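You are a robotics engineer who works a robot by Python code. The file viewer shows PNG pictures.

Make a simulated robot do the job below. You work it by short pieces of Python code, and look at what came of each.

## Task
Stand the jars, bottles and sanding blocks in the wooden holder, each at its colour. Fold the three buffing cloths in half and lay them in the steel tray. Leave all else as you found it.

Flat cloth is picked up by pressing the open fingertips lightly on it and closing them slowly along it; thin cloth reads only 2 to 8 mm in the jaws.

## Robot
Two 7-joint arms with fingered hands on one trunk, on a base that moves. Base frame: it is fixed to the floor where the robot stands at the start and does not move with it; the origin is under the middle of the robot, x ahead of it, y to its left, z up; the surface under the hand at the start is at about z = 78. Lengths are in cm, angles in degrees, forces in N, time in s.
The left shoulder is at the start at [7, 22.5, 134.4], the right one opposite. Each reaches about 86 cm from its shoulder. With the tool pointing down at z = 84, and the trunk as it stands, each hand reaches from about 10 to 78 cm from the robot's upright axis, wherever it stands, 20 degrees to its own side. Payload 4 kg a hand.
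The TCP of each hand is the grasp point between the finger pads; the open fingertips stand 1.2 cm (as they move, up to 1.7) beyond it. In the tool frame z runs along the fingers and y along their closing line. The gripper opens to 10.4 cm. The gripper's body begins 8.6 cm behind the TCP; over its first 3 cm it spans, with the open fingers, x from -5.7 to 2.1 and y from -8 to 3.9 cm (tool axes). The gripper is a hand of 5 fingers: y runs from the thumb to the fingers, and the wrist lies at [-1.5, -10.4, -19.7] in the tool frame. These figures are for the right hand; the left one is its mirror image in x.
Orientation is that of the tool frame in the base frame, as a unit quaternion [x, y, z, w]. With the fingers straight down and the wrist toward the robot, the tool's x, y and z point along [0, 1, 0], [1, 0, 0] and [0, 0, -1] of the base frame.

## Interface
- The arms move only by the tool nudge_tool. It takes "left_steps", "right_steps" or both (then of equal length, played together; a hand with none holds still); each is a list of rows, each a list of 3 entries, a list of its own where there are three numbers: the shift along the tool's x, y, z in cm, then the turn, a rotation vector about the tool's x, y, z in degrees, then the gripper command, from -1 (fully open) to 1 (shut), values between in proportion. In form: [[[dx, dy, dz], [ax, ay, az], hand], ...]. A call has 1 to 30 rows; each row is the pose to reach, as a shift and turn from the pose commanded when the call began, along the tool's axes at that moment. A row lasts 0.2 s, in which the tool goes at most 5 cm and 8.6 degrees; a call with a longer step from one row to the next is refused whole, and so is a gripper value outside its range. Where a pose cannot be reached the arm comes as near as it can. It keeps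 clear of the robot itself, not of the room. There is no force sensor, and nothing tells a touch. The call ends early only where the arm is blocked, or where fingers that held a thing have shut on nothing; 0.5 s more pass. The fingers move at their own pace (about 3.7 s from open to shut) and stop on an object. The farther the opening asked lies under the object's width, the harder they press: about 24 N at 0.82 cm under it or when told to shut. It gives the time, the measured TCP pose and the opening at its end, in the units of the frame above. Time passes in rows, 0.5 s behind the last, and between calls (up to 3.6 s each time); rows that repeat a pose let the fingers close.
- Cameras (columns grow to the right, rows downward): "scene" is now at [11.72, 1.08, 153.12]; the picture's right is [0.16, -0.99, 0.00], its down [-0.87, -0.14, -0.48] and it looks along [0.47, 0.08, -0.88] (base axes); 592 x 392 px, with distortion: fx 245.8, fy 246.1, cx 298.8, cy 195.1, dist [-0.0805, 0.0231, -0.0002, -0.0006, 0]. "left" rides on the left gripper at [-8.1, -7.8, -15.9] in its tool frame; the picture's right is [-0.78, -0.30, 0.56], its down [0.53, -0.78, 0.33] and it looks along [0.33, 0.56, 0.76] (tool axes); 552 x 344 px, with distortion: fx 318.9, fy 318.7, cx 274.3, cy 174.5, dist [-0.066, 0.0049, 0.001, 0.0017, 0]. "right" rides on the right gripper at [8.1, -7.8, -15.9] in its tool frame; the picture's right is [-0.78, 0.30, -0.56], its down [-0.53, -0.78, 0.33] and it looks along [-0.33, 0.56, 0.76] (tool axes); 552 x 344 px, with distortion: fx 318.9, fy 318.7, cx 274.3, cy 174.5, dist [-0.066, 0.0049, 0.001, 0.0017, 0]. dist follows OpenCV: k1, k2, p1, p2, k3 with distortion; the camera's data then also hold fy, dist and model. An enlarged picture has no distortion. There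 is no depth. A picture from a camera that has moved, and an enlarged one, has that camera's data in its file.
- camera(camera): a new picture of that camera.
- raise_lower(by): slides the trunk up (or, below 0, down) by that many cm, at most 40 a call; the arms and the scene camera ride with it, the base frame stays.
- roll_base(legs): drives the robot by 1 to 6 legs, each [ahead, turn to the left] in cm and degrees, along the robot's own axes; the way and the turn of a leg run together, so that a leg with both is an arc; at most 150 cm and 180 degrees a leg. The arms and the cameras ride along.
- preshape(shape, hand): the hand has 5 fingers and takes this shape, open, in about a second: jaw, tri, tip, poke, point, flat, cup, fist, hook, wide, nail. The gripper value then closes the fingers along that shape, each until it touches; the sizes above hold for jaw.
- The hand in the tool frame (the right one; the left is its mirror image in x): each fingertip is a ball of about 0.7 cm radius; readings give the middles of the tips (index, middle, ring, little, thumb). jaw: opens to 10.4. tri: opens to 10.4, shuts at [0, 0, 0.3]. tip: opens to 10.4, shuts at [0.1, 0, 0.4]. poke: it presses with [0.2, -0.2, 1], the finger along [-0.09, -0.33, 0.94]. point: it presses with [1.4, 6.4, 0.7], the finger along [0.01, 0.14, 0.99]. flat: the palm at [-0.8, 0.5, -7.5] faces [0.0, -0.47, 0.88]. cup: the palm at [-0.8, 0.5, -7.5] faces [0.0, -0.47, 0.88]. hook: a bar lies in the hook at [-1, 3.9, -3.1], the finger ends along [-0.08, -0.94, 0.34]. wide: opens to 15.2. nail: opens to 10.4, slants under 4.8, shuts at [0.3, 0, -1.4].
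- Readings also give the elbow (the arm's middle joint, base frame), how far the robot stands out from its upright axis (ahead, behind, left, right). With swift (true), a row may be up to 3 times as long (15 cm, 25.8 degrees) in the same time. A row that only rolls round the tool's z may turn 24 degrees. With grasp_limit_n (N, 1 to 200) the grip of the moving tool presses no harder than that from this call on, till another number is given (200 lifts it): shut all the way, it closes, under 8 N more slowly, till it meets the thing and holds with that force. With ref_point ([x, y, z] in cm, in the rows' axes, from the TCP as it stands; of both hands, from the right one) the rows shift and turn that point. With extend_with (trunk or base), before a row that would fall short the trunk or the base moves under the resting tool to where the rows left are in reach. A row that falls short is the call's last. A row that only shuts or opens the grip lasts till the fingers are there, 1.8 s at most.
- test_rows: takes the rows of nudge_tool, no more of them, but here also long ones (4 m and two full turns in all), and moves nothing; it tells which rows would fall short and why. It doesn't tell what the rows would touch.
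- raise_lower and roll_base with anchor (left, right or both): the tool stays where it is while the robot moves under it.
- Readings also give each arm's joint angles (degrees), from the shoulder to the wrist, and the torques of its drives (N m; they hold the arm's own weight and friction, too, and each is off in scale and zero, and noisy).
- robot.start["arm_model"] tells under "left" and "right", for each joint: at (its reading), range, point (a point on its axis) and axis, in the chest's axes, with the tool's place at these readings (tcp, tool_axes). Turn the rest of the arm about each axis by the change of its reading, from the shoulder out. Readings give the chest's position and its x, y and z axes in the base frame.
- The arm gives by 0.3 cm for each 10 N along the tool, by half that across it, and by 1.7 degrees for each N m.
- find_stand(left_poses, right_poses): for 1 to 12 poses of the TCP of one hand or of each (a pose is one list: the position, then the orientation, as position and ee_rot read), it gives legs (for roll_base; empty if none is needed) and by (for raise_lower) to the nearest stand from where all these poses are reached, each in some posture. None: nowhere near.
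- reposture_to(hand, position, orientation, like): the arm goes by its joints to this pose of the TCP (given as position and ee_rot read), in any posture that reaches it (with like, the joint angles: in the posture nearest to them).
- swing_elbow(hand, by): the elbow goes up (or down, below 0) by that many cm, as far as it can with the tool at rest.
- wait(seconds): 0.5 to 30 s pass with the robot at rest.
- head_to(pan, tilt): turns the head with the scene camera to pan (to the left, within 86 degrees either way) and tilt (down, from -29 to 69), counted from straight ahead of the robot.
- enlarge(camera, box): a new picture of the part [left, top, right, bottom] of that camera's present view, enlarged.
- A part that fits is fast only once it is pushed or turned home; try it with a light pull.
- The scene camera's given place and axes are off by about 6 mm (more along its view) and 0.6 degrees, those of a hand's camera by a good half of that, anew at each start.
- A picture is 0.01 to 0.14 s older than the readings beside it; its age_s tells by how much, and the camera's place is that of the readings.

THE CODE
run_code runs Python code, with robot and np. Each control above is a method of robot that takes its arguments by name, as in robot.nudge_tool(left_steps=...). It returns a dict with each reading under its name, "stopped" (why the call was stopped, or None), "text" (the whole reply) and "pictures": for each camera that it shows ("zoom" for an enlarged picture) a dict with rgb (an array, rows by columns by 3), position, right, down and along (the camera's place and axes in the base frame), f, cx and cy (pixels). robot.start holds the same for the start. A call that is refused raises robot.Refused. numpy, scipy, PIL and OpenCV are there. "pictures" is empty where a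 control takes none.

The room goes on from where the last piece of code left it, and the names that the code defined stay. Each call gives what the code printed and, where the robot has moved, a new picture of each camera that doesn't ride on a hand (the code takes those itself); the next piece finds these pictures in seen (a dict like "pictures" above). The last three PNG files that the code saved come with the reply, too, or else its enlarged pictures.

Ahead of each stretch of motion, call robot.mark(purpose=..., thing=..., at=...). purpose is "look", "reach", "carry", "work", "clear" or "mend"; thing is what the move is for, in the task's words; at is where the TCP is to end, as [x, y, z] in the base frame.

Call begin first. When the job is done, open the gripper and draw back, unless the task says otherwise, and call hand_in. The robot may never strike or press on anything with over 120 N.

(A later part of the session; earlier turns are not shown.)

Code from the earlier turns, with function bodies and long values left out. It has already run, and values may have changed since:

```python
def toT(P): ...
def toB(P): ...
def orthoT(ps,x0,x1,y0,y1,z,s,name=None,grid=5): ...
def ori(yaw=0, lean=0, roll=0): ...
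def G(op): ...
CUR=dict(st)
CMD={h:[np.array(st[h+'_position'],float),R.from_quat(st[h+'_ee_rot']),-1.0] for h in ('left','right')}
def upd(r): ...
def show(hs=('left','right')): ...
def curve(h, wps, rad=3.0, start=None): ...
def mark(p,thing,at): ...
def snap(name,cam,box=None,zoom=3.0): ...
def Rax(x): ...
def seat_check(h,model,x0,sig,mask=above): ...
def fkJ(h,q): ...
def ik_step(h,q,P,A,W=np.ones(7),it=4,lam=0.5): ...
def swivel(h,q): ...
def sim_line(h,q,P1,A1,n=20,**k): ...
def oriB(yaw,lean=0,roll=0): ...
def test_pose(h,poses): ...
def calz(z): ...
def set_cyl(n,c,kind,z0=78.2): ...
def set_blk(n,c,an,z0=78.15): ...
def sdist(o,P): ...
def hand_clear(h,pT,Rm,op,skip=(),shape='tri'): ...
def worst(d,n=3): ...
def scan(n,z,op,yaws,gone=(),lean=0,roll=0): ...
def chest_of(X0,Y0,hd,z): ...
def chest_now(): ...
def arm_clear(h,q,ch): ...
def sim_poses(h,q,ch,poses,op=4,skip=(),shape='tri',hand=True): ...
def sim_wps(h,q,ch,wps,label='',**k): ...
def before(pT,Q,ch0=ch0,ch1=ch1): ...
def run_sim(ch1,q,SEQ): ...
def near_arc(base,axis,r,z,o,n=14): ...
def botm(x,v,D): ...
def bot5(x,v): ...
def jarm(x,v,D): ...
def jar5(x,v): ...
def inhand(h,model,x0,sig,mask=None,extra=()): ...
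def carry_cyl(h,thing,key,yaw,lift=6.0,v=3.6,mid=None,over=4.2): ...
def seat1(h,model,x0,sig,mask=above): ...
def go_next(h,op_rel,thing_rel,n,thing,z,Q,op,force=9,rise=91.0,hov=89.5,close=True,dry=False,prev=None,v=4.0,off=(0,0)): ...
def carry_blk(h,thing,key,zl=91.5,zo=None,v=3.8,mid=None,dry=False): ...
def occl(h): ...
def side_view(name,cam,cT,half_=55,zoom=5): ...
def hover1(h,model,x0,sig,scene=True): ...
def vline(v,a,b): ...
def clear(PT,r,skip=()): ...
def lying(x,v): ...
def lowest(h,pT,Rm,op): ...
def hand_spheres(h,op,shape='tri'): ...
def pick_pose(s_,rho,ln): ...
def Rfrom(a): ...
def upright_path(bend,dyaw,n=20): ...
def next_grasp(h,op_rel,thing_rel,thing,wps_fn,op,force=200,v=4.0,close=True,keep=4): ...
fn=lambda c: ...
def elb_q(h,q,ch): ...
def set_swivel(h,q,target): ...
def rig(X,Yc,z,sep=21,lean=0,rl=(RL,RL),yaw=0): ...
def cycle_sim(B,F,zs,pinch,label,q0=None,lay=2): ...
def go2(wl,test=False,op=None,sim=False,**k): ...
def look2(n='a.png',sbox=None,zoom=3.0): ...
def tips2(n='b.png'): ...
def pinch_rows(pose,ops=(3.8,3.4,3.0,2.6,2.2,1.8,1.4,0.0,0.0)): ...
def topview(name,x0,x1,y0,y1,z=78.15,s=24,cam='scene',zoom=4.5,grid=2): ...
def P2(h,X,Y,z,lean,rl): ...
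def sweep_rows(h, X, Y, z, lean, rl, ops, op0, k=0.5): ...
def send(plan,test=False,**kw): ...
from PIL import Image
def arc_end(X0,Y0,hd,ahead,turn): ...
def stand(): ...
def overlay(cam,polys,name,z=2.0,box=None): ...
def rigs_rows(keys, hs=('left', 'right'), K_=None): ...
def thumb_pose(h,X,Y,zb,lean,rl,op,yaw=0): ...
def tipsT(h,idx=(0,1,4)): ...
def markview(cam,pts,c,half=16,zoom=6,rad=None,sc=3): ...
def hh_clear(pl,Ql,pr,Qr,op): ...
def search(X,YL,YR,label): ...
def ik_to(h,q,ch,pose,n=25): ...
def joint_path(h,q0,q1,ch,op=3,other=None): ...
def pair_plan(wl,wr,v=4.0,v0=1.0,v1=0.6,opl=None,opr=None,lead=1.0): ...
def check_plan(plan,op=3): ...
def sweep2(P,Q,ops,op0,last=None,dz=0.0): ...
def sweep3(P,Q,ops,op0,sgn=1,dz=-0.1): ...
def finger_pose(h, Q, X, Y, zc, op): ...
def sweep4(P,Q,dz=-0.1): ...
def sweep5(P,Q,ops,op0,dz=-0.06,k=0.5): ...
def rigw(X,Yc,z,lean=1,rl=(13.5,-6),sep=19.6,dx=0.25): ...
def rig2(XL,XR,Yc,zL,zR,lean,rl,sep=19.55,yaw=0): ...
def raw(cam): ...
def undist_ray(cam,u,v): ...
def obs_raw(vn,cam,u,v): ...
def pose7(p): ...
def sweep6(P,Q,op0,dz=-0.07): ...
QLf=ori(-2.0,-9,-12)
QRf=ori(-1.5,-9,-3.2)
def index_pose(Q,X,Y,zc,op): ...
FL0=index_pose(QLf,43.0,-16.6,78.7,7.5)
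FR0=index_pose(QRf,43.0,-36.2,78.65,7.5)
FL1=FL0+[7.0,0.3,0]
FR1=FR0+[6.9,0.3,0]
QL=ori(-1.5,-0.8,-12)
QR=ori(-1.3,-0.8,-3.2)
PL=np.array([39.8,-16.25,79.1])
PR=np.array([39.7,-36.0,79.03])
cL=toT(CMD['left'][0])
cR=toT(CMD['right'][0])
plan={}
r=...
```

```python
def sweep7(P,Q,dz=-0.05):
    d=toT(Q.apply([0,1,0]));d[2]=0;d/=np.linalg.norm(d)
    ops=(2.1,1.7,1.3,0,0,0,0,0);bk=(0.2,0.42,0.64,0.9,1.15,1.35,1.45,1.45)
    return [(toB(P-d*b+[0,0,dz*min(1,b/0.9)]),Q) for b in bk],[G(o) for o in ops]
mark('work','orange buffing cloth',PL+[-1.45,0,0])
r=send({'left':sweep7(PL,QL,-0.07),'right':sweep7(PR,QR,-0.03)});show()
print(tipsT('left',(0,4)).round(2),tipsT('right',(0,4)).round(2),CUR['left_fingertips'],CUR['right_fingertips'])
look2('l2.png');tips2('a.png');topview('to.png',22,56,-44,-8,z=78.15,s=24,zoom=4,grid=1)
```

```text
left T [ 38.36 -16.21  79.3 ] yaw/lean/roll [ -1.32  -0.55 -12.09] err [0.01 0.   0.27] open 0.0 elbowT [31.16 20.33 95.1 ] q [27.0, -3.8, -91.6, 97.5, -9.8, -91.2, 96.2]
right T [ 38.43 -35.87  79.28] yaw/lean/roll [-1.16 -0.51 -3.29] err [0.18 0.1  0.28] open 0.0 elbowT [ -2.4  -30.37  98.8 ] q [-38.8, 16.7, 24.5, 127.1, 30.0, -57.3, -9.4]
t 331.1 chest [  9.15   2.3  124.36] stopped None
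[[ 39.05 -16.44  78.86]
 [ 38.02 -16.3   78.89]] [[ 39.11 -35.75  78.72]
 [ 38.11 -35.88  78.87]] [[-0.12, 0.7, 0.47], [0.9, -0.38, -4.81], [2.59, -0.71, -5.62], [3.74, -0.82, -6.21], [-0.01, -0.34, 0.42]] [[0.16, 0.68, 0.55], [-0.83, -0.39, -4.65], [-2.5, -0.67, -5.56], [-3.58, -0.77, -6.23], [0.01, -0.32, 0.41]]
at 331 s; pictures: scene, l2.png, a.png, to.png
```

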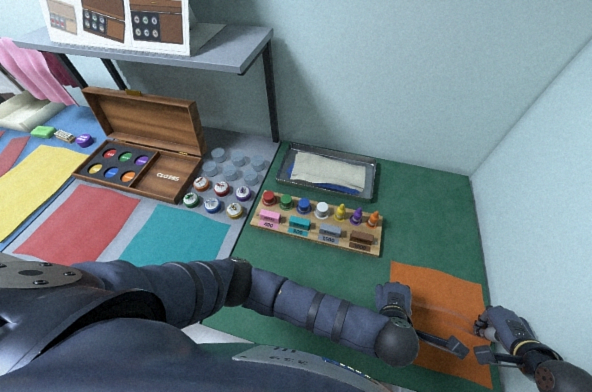

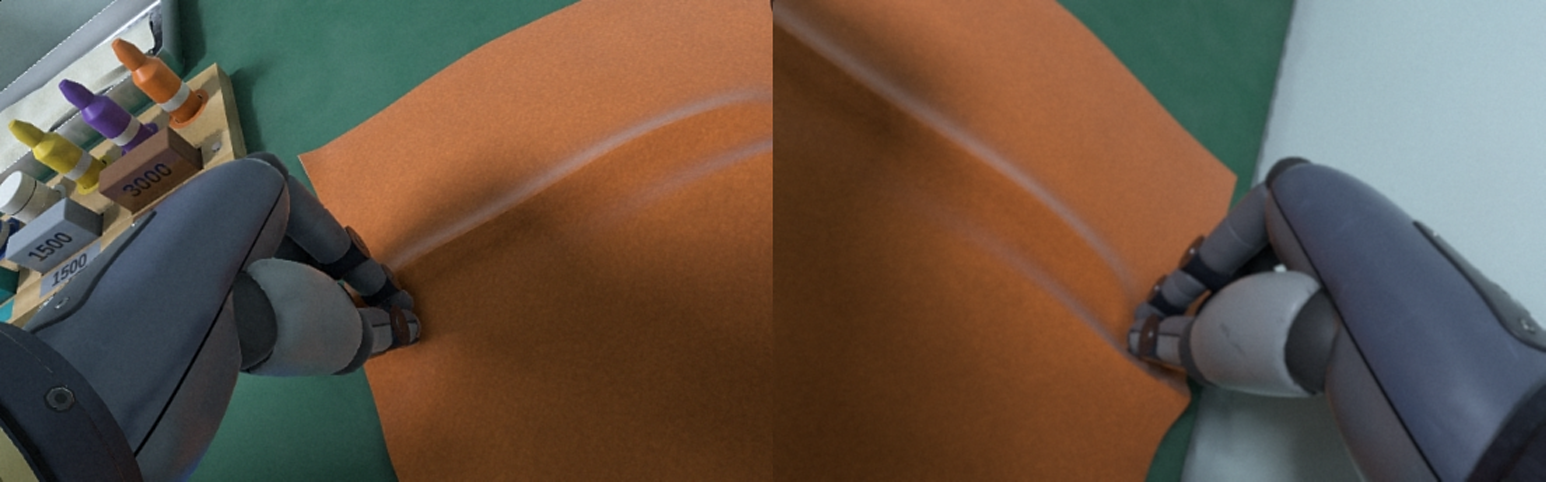

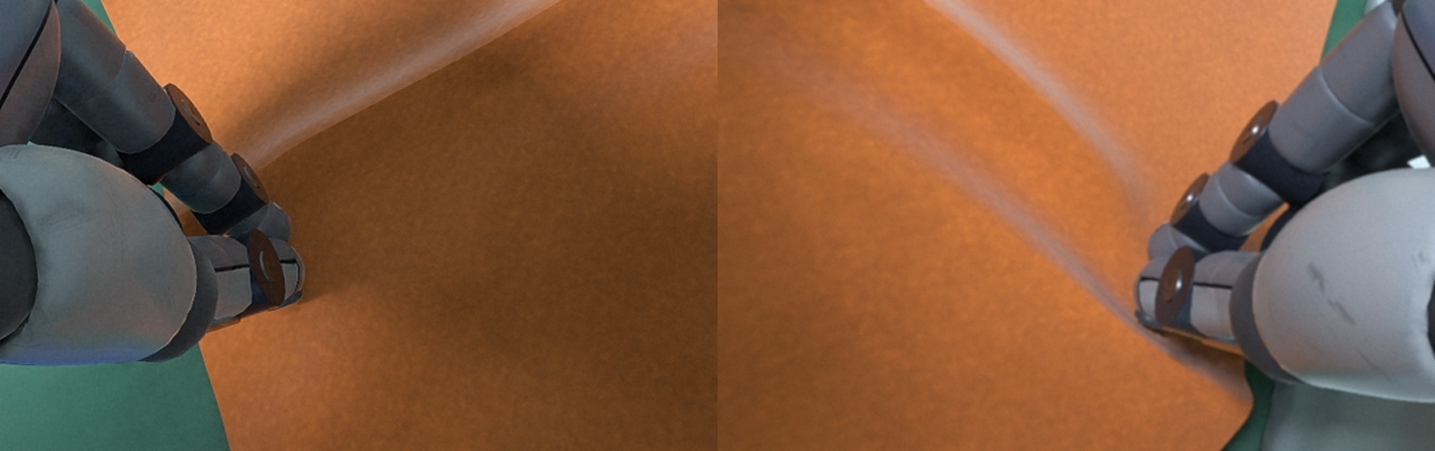

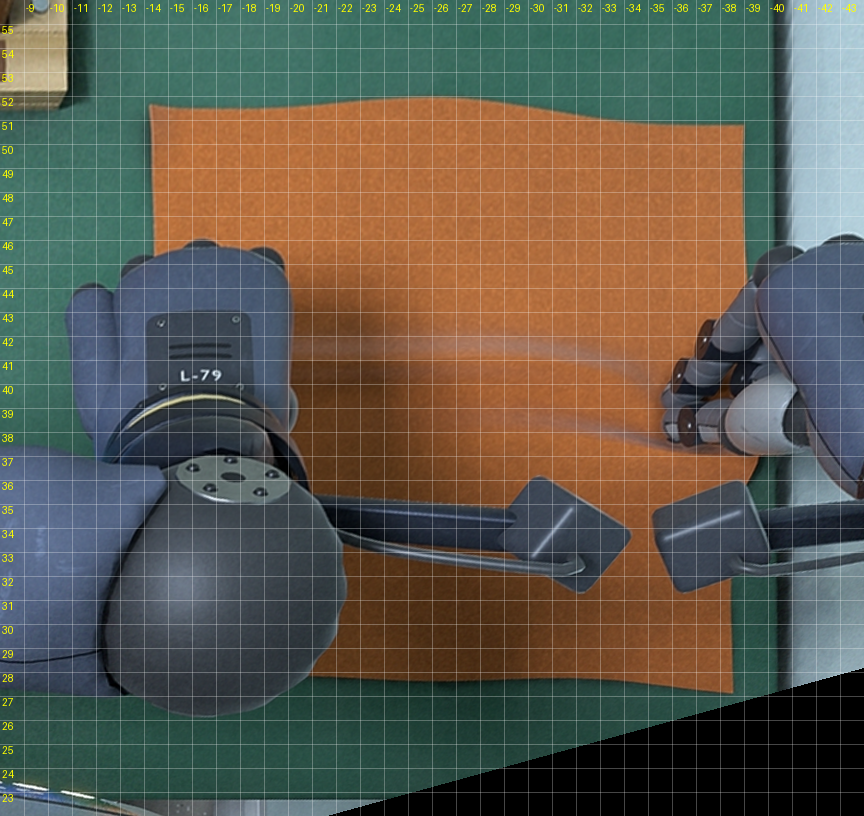

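```python
opL,opR=7.4,6.9
PL=np.array([39.6,-16.3,79.08]);PR=np.array([39.15,-36.0,79.03])
QL=ori(-1.5,0.0,-12);QR=ori(-1.3,0.0,-3.2)
plan={}
for h,P,Q,op in (('left',PL,QL,opL),('right',PR,QR,opR)):
    c=toT(CMD[h][0]);c[2]=P[2]
    ps=[(toB(c+(P-c)*t+[0,0,dz]),Q) for t,dz in ((0,1.1),(0.05,1.9),(0.2,2.2),(0.4,2.3),(0.6,2.3),(0.8,2.3),(0.9,2.3),(1,2.2),(1,2.0),(1,1.8),(1,1.6),(1,1.3),(1,1.0),(1,0.7))]
    plan[h]=(ps,[G(1.3)]+[G(op)]*(len(ps)-1))
mark('mend','orange buffing cloth',PL)
r=send(plan);show();print(tipsT('left',(0,4)).round(2),tipsT('right',(0,4)).round(2),CUR['left_fingertips'],CUR['right_fingertips'])
look2('l2.png');topview('to.png',22,56,-44,-8,z=78.15,s=24,zoom=4,grid=1)
p=snap('a','left',None,2.5);orthoT([p],30,54,-38,-10,78.2,34,'b.png',grid=1)
```

```text
left T [ 39.62 -16.27  79.81] yaw/lean/roll [ -1.36  -0.21 -11.96] err [0.02 0.03 0.03] open 7.61 elbowT [31.47 20.38 95.3 ] q [27.5, -3.8, -90.0, 97.3, -9.6, -90.9, 94.6]
right T [ 39.18 -35.89  79.76] yaw/lean/roll [-1.17 -0.25 -3.07] err [0.03 0.11 0.03] open 7.05 elbowT [ -1.76 -30.78  98.5 ] q [-37.7, 17.4, 24.3, 127.3, 30.0, -58.4, -8.5]
t 334.3 chest [  9.19   2.23 124.35] stopped None
[[ 43.82 -16.5   79.45]
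 [ 35.14 -16.19  79.55]] [[ 43.35 -36.01  79.42]
 [ 35.11 -35.74  79.51]] [[-0.05, 4.2, 0.36], [0.83, -0.33, -4.63], [2.59, -0.71, -5.62], [3.74, -0.82, -6.21], [0.03, -4.48, 0.28]] [[-0.01, 4.17, 0.32], [-0.83, -0.39, -4.65], [-2.5, -0.67, -5.56], [-3.73, -0.81, -6.18], [0.08, -4.07, 0.26]]
at 334 s; pictures: scene, l2.png, to.png, b.png
```

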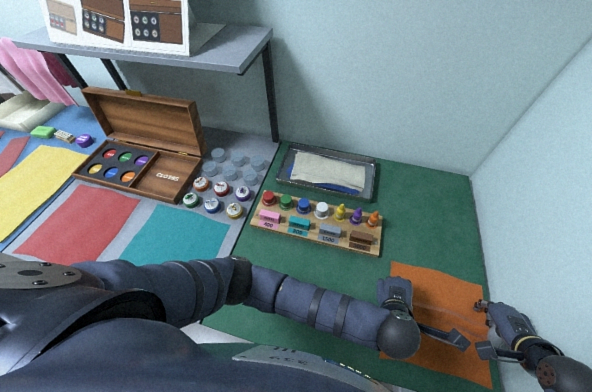

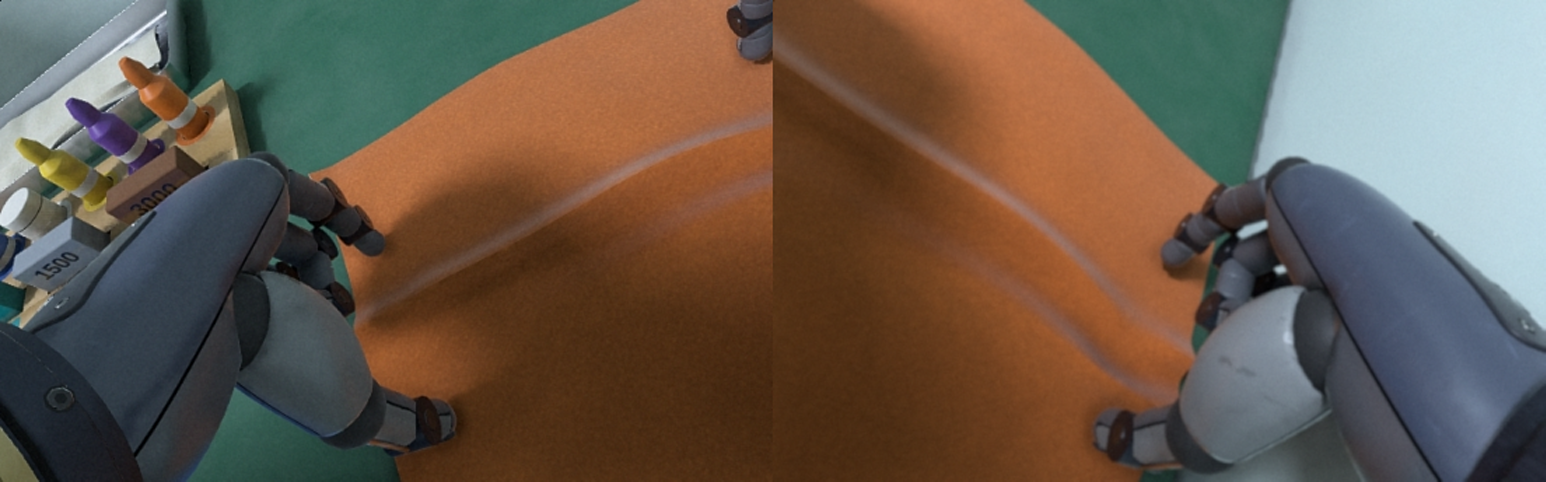

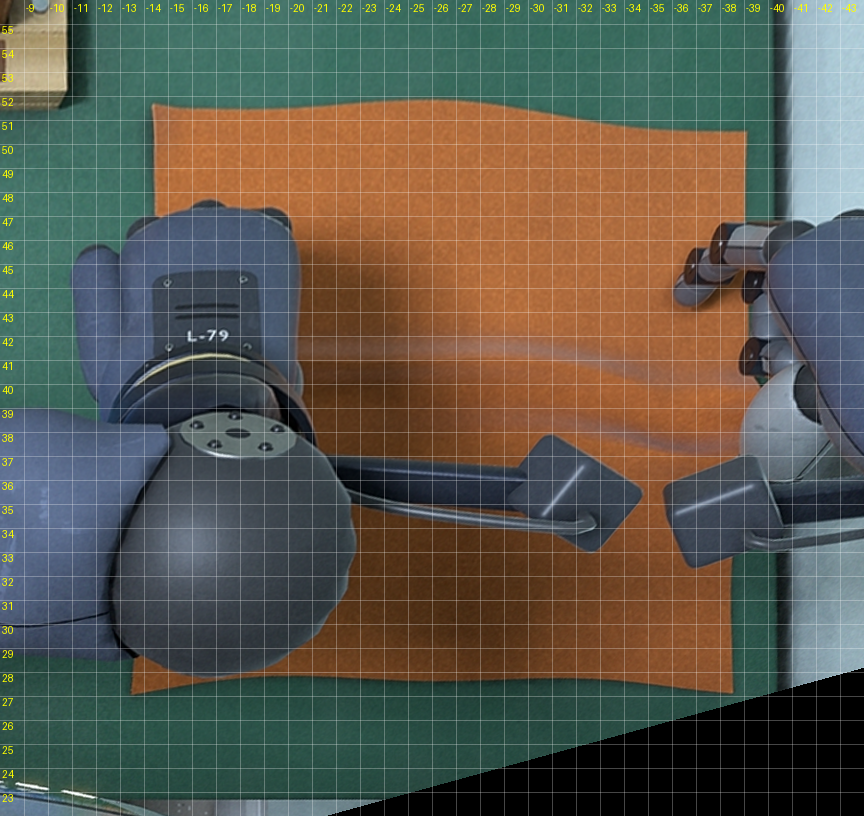

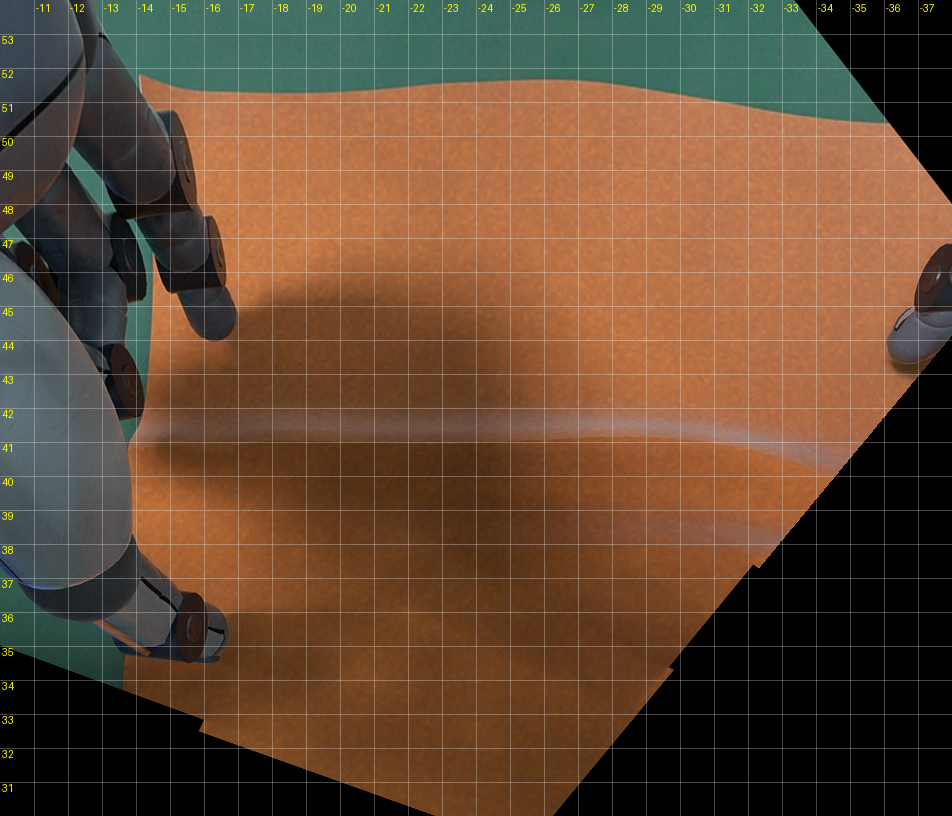

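```python
opL,opR=3.95,3.45
QL=ori(-1.5,-0.3,-12);QR=ori(-1.3,-0.3,-3.2)
PL=np.array([40.2,-16.35,79.08]);PR=np.array([39.15,-36.1,79.03])
plan={}
for h,P,Q,op in (('left',PL,QL,opL),('right',PR,QR,opR)):
    c=toT(CMD[h][0]);c[2]=P[2]
    ps=[(toB(c+(P-c)*t+[0,0,dz]),Q) for t,dz in ((0.1,1.3),(0.3,1.7),(0.55,1.8),(0.8,1.8),(0.95,1.8),(1,1.7),(1,1.5),(1,1.1),(1,0.6),(1,0.2),(1,0.0))]
    plan[h]=(ps,[G(op)]*len(ps))
mark('reach','orange buffing cloth',PL)
r=send(plan);show();print(tipsT('left',(0,4)).round(2),tipsT('right',(0,4)).round(2))
tips2('a.png');topview('to.png',22,56,-44,-8,z=78.15,s=24,zoom=4,grid=1)
```

```text
left T [ 40.19 -16.28  79.24] yaw/lean/roll [ -1.35  -0.22 -12.12] err [-0.01  0.07  0.16] open 3.97 elbowT [31.79 20.42 95.4 ] q [28.1, -3.7, -89.9, 96.0, -9.0, -89.3, 95.0]
right T [ 39.19 -36.03  79.21] yaw/lean/roll [-1.17 -0.17 -3.16] err [0.04 0.07 0.18] open 3.54 elbowT [ -1.69 -30.39  98.2 ] q [-37.2, 16.7, 24.4, 126.2, 30.1, -57.8, -9.7]
t 337.0 chest [  9.1    2.3  124.32] stopped None
[[ 42.88 -16.4   78.85]
 [ 37.52 -16.45  78.91]] [[ 41.54 -35.98  78.77]
 [ 36.64 -35.99  78.97]]
at 337 s; pictures: scene, a.png, to.png
```

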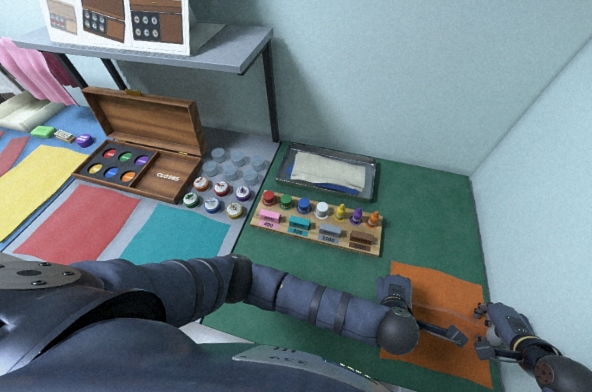

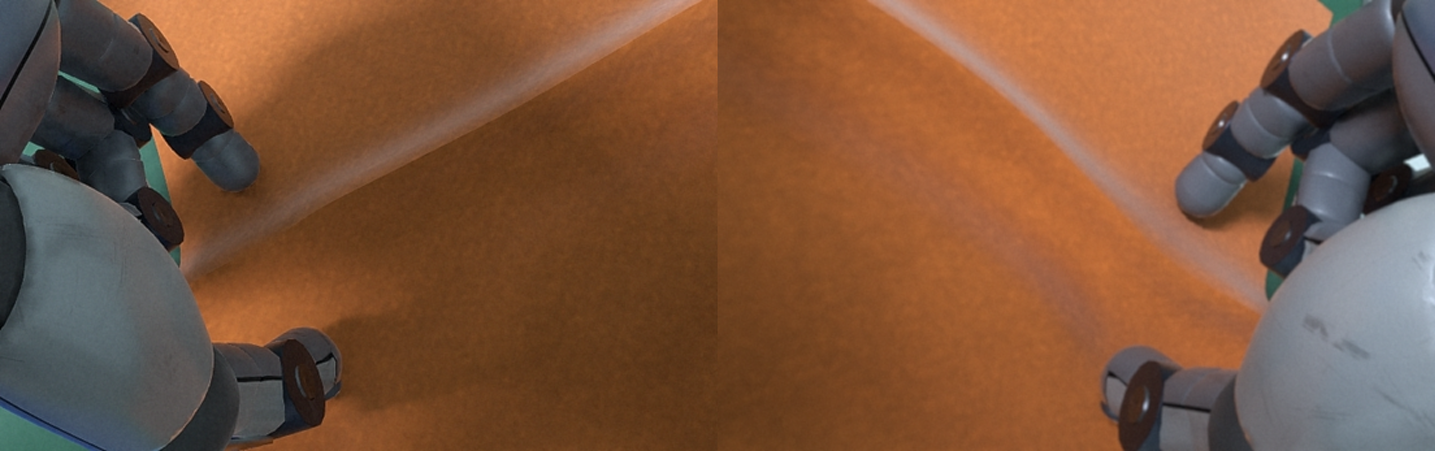

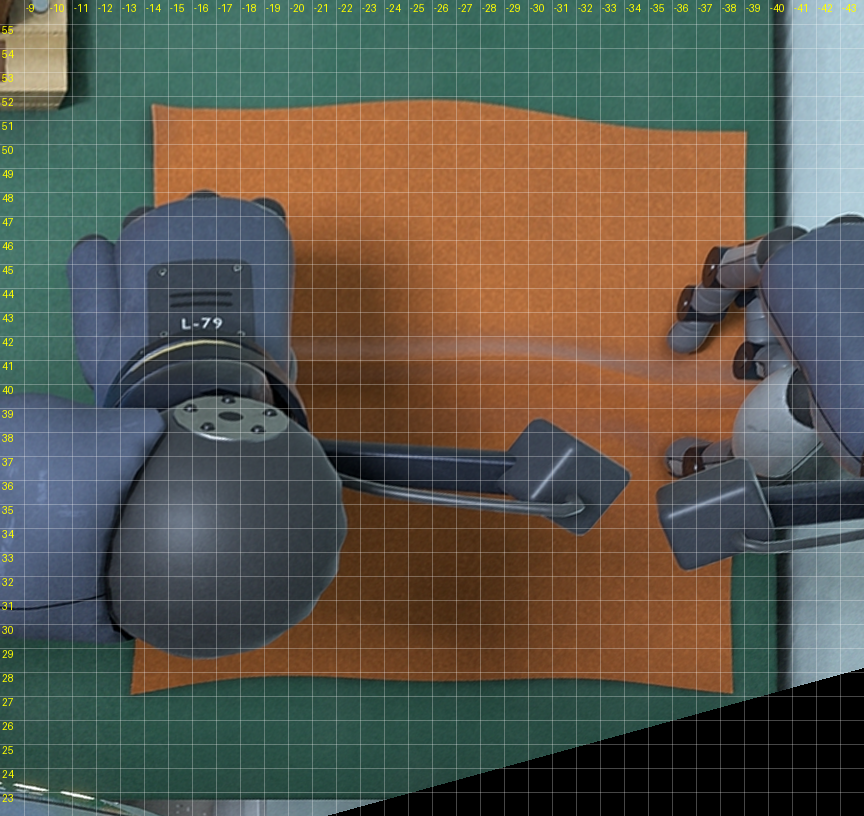

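```python
def slow_close(P,Q,op0,ops,b0=0.0,k=0.5,rep=2,dz=0.0):
    d=toT(Q.apply([0,1,0]));d[2]=0;d/=np.linalg.norm(d);ps=[];gs=[];last=op0
    for o in ops:
        for j in range(rep):
            eff=last+(o-last)*(0.7 if (j==0 and rep>1) else 1.0)
            ps.append((toB(P-d*(b0+k*(op0-eff))+[0,0,dz]),Q));gs.append(G(o))
        last=o
    return ps,gs
mark('work','orange buffing cloth',PL+[-2,0,0])
oL=[3.6,3.25,2.9,2.55];oR=[3.12,2.79,2.46,2.13]
r=send({'left':slow_close(PL,QL,opL,oL),'right':slow_close(PR,QR,opR,oR)});show();print(tipsT('left',(0,4)).round(2),tipsT('right',(0,4)).round(2))
tips2('a.png');look2('l2.png');topview('to.png',22,56,-44,-8,z=78.15,s=24,zoom=4,grid=1)
```

```text
left T [ 39.47 -16.31  79.12] yaw/lean/roll [ -1.36  -0.21 -11.96] err [-0.03  0.02  0.04] open 2.05 elbowT [31.47 20.38 95.2 ] q [27.4, -3.8, -90.5, 96.3, -9.7, -90.0, 95.3]
right T [ 38.51 -36.    79.24] yaw/lean/roll [-1.18 -0.01 -3.17] err [0.02 0.08 0.21] open 2.05 elbowT [ -2.38 -30.27  98.7 ] q [-38.8, 16.3, 24.9, 126.8, 30.6, -56.9, -10.2]
t 339.1 chest [  9.14   2.29 124.3 ] stopped None
[[ 40.58 -16.47  78.96]
 [ 38.32 -16.48  79.03]] [[ 40.17 -36.14  78.76]
 [ 36.56 -35.92  78.91]]
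at 339 s; pictures: scene, a.png, l2.png, to.png
```

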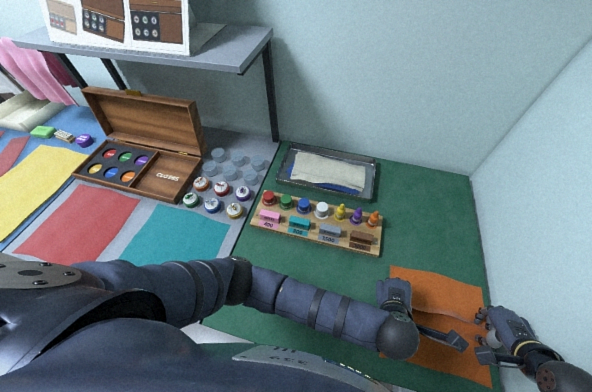

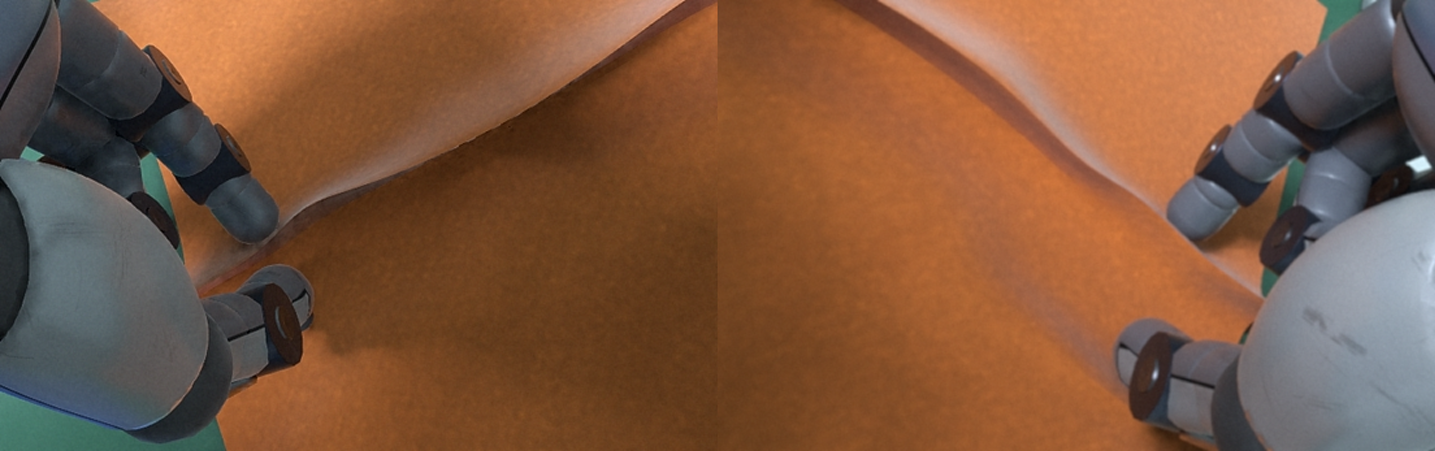

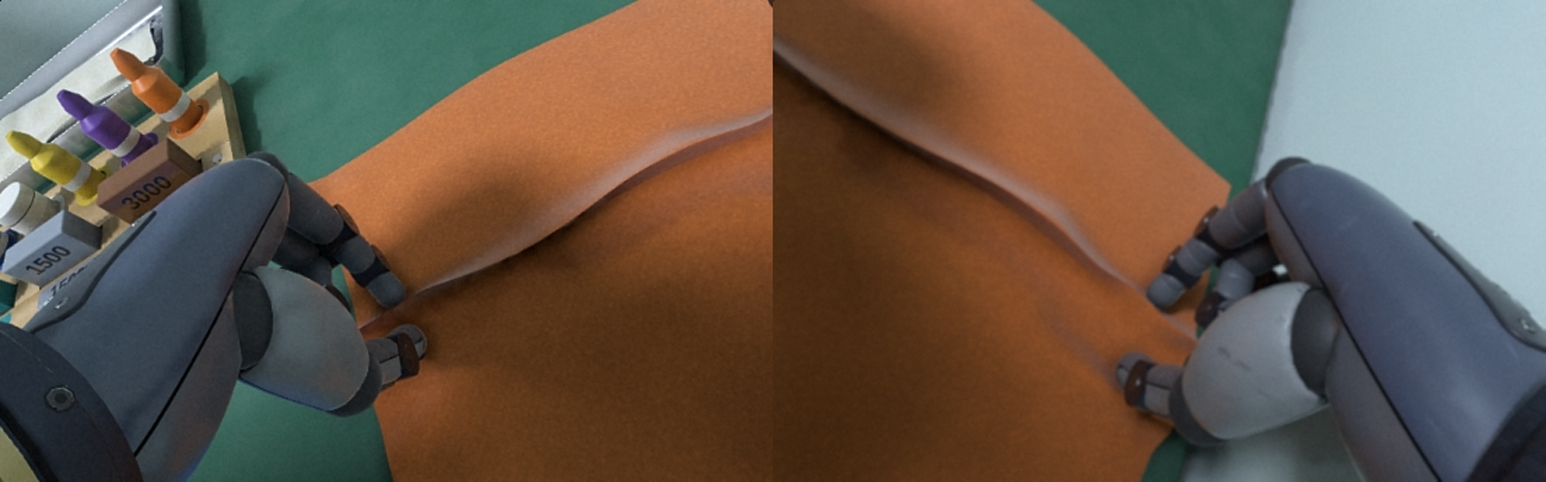

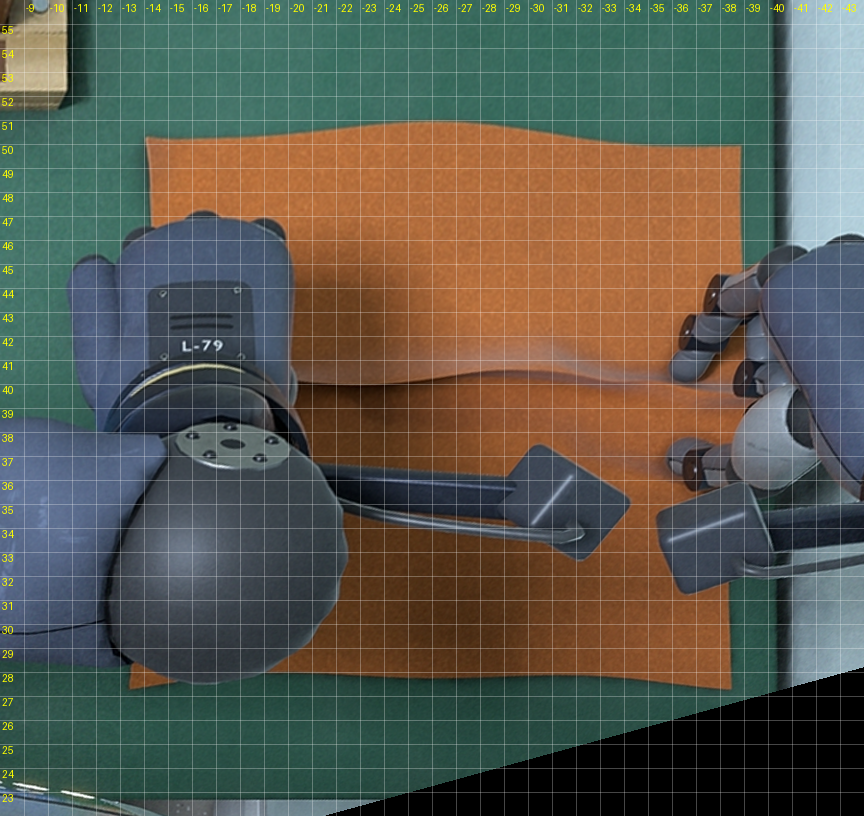

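```python
r=robot.wait(seconds=0.5);upd(r);show();print(tipsT('left',(0,4)).round(2),tipsT('right',(0,4)).round(2))
a=snap('a','left',[220,150,400,290],4)['rgb'];b=snap('b','right',[170,150,350,290],4)['rgb']
hh_=min(a.shape[0],b.shape[0]);Image.fromarray(np.hstack([a[:hh_],b[:hh_]])).save('a.png')
c=snap('c','left',[440,20,552,130],5)['rgb'];Image.fromarray(c).save('c.png')
topview('to.png',32,48,-42,-26,z=78.15,s=50,zoom=6,grid=1)
```

```text
left T [ 39.44 -16.29  79.19] yaw/lean/roll [ -1.36  -0.13 -12.04] err [-0.06  0.04  0.11] open 1.7 elbowT [31.47 20.38 95.2 ] q [27.4, -3.8, -90.6, 96.5, -9.8, -90.1, 95.3]
right T [ 38.39 -36.04  79.15] yaw/lean/roll [-1.17 -0.17 -3.16] err [-0.1   0.04  0.12] open 2.16 elbowT [ -2.38 -30.27  98.7 ] q [-38.8, 16.4, 24.9, 126.8, 30.5, -57.1, -10.1]
t 339.9 chest [  9.12   2.27 124.3 ] stopped None
[[ 40.83 -16.47  78.82]
 [ 38.14 -16.44  78.96]] [[ 39.58 -36.02  78.96]
 [ 36.94 -36.07  79.03]]
at 340 s; pictures: scene, a.png, c.png, to.png
```

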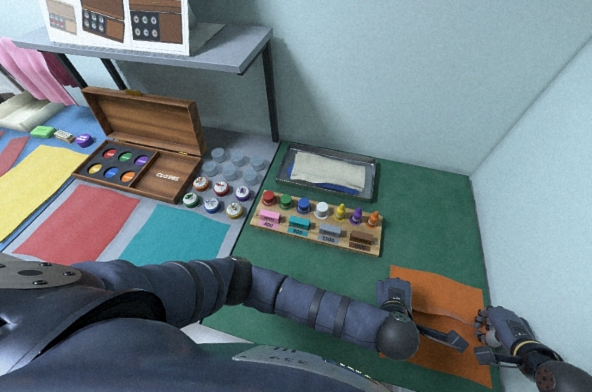

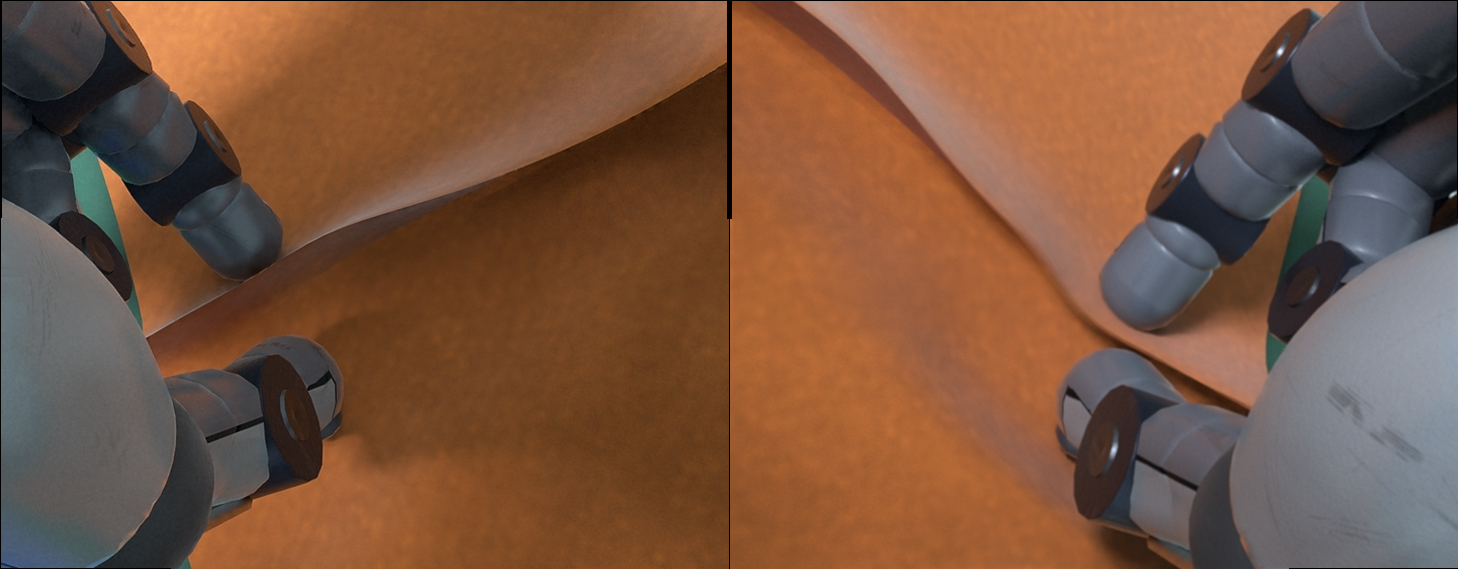

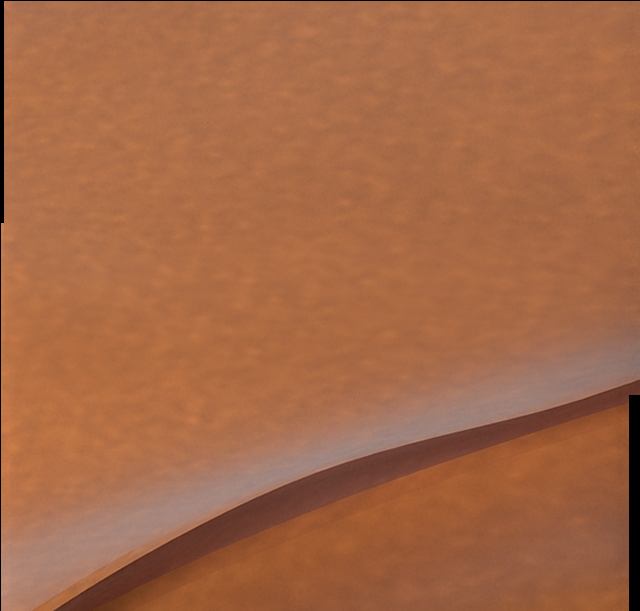

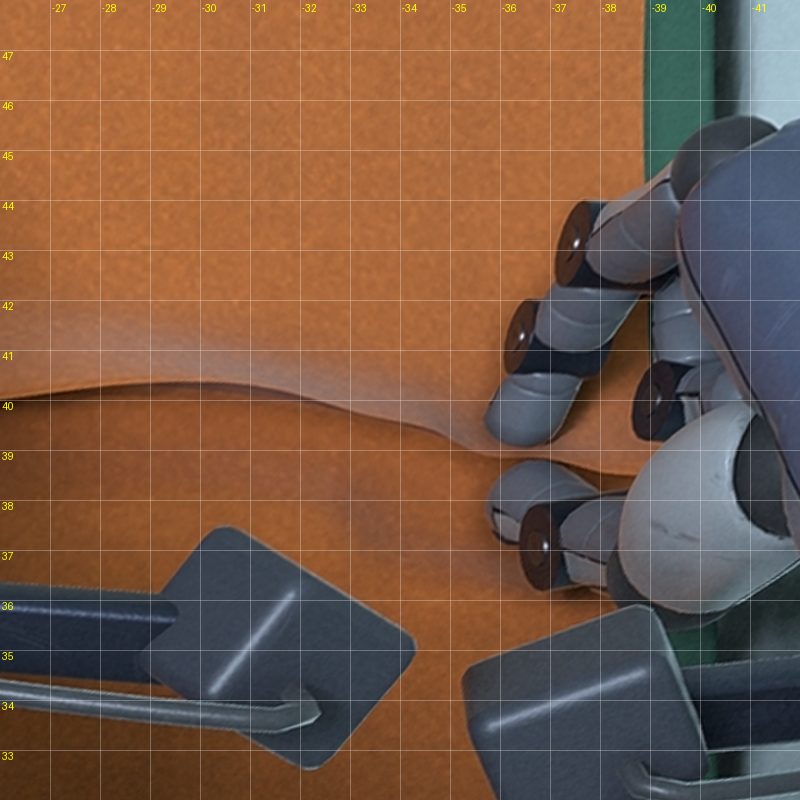

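```python
plan={}
for h,Q,f in (('left',QL,1.15),('right',QR,1.1)):
    c=toT(CMD[h][0])
    plan[h]=([(toB(c+[f*t,0,-0.04]),Q) for t in (0.3,0.55,0.8,0.95,1.0,1.0)],[1.0]*6)
r=send(plan);show();print(tipsT('left',(0,4)).round(2),tipsT('right',(0,4)).round(2))
a=snap('a','left',[220,150,400,290],4)['rgb'];b=snap('b','right',[170,150,350,290],4)['rgb']
hh_=min(a.shape[0],b.shape[0]);Image.fromarray(np.hstack([a[:hh_],b[:hh_]])).save('a.png')
look2('l2.png');topview('to.png',22,56,-44,-8,z=78.15,s=24,zoom=4,grid=1)
```

```text
left T [ 40.56 -16.29  79.15] yaw/lean/roll [ -1.36  -0.21 -11.96] err [-0.09  0.04  0.11] open 0.81 elbowT [31.79 20.42 95.4 ] q [28.1, -3.7, -89.4, 95.5, -9.0, -88.9, 94.5]
right T [ 39.48 -36.01  79.1 ] yaw/lean/roll [-1.17 -0.25 -3.07] err [-0.11  0.08  0.11] open 1.05 elbowT [ -1.31 -30.56  98.1 ] q [-36.6, 16.9, 24.0, 125.8, 29.8, -58.1, -9.5]
t 341.7 chest [  9.08   2.26 124.3 ] stopped None
[[ 41.14 -16.56  78.84]
 [ 39.76 -16.37  78.97]] [[ 40.22 -35.91  78.93]
 [ 38.74 -35.88  79.03]]
at 342 s; pictures: scene, a.png, l2.png, to.png
```

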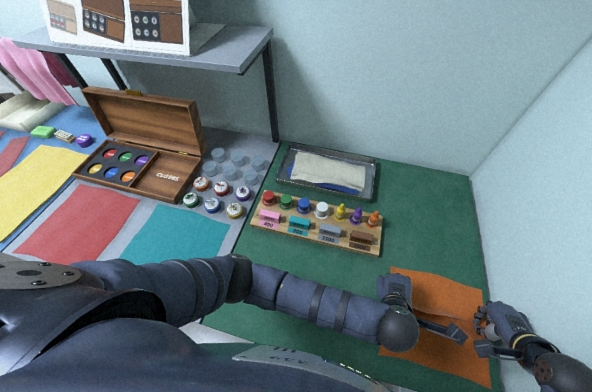

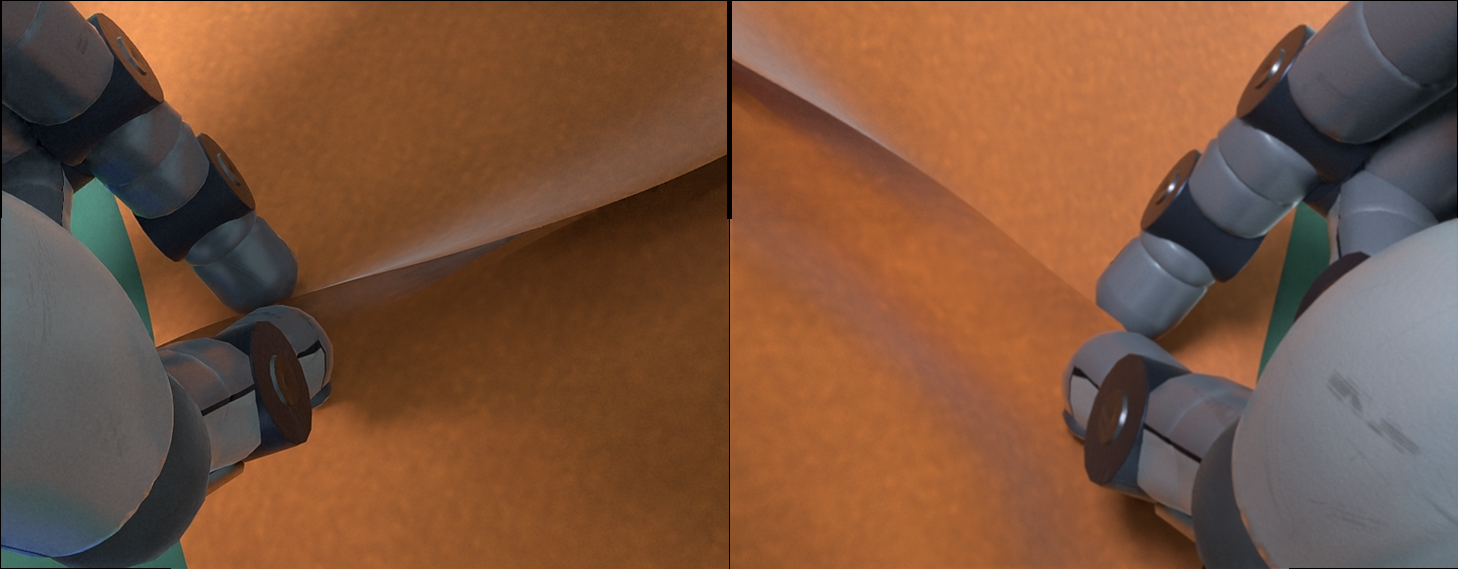

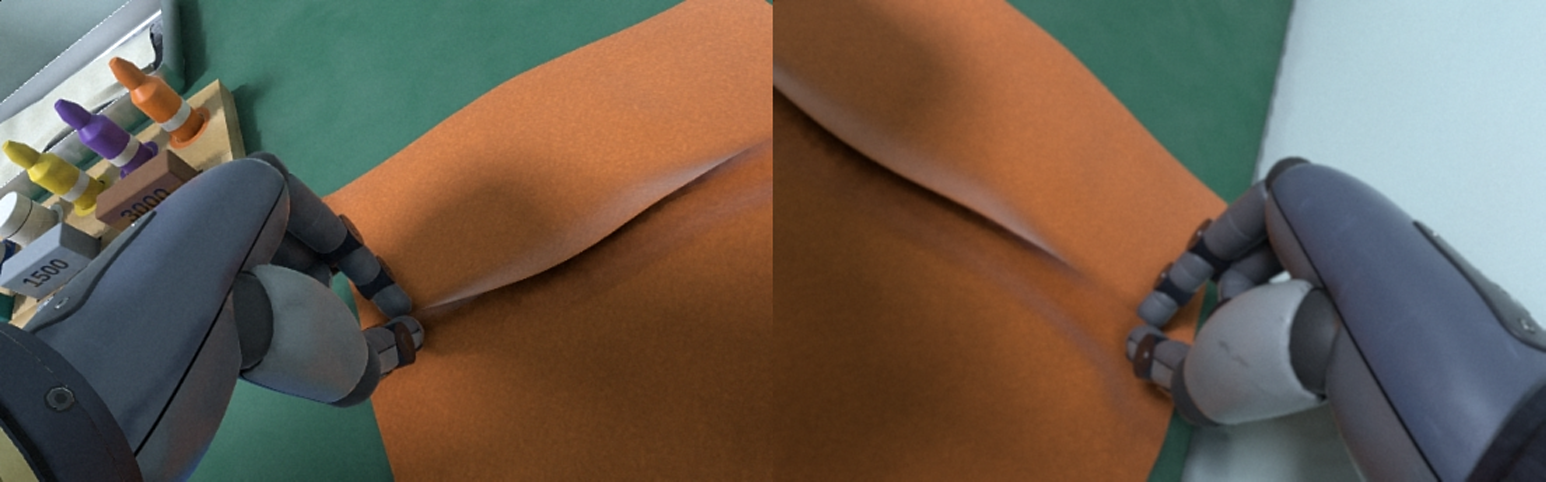

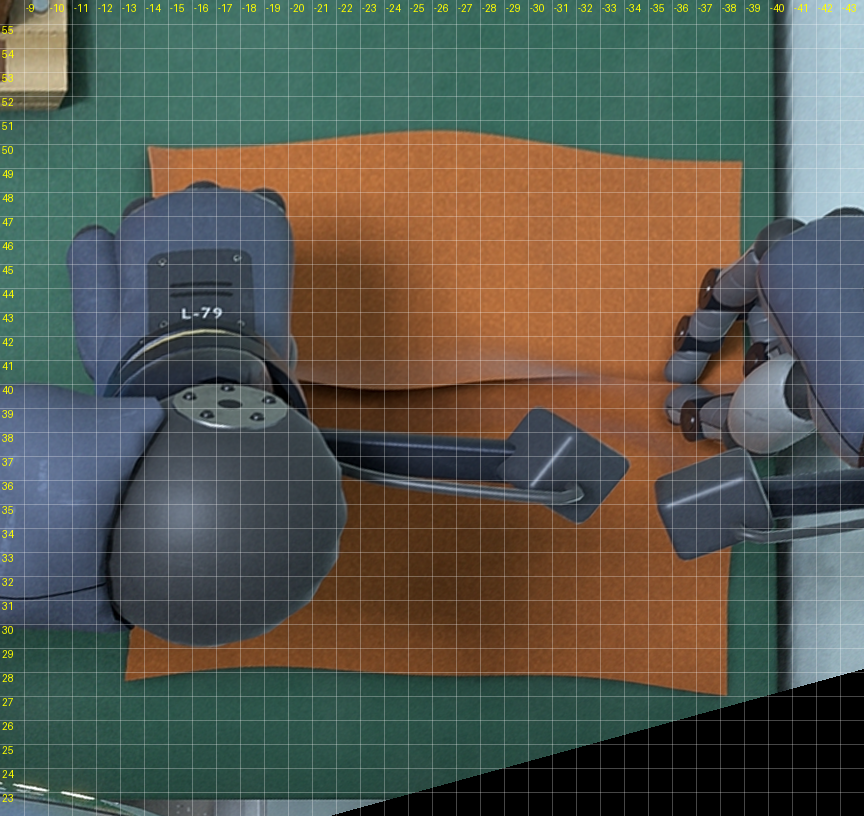

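```python
plan={}
for h,Q in (('left',QL),('right',QR)):
    c=toT(CMD[h][0]);plan[h]=([(toB(c+[0,0,dz]),Q) for dz in (0.2,0.5,1.0,1.7,2.5,3.0)],[1.0]*6)
r=send(plan);show();print(CUR['left_fingertips'],CUR['right_fingertips'])
look2('l2.png');topview('to.png',22,56,-44,-8,z=78.15,s=24,zoom=4,grid=1)
```

```text
left T [ 40.65 -16.31  82.06] yaw/lean/roll [ -1.36  -0.21 -11.96] err [0.   0.02 0.02] open 0.81 elbowT [32.64 20.06 95.9 ] q [29.7, -4.3, -88.4, 99.5, -7.3, -93.4, 93.1]
right T [ 39.6  -36.06  82.  ] yaw/lean/roll [-1.17 -0.25 -3.07] err [0.01 0.02 0.01] open 0.78 elbowT [ -1.26 -31.38  98.4 ] q [-36.8, 18.4, 26.1, 130.3, 31.1, -62.6, -7.3]
t 343.3 chest [  9.19   2.23 124.34] stopped None
[[-0.15, 0.68, 0.28], [0.81, -0.29, -5.88], [2.51, -0.41, -6.49], [3.66, -0.58, -6.98], [-0.06, -0.8, 0.2]] [[0.19, 0.82, 0.26], [-0.78, -0.13, -5.66], [-2.53, -0.34, -6.6], [-3.76, -0.61, -7.03], [0.05, -0.69, 0.25]]
at 343 s; pictures: scene, l2.png, to.png
```

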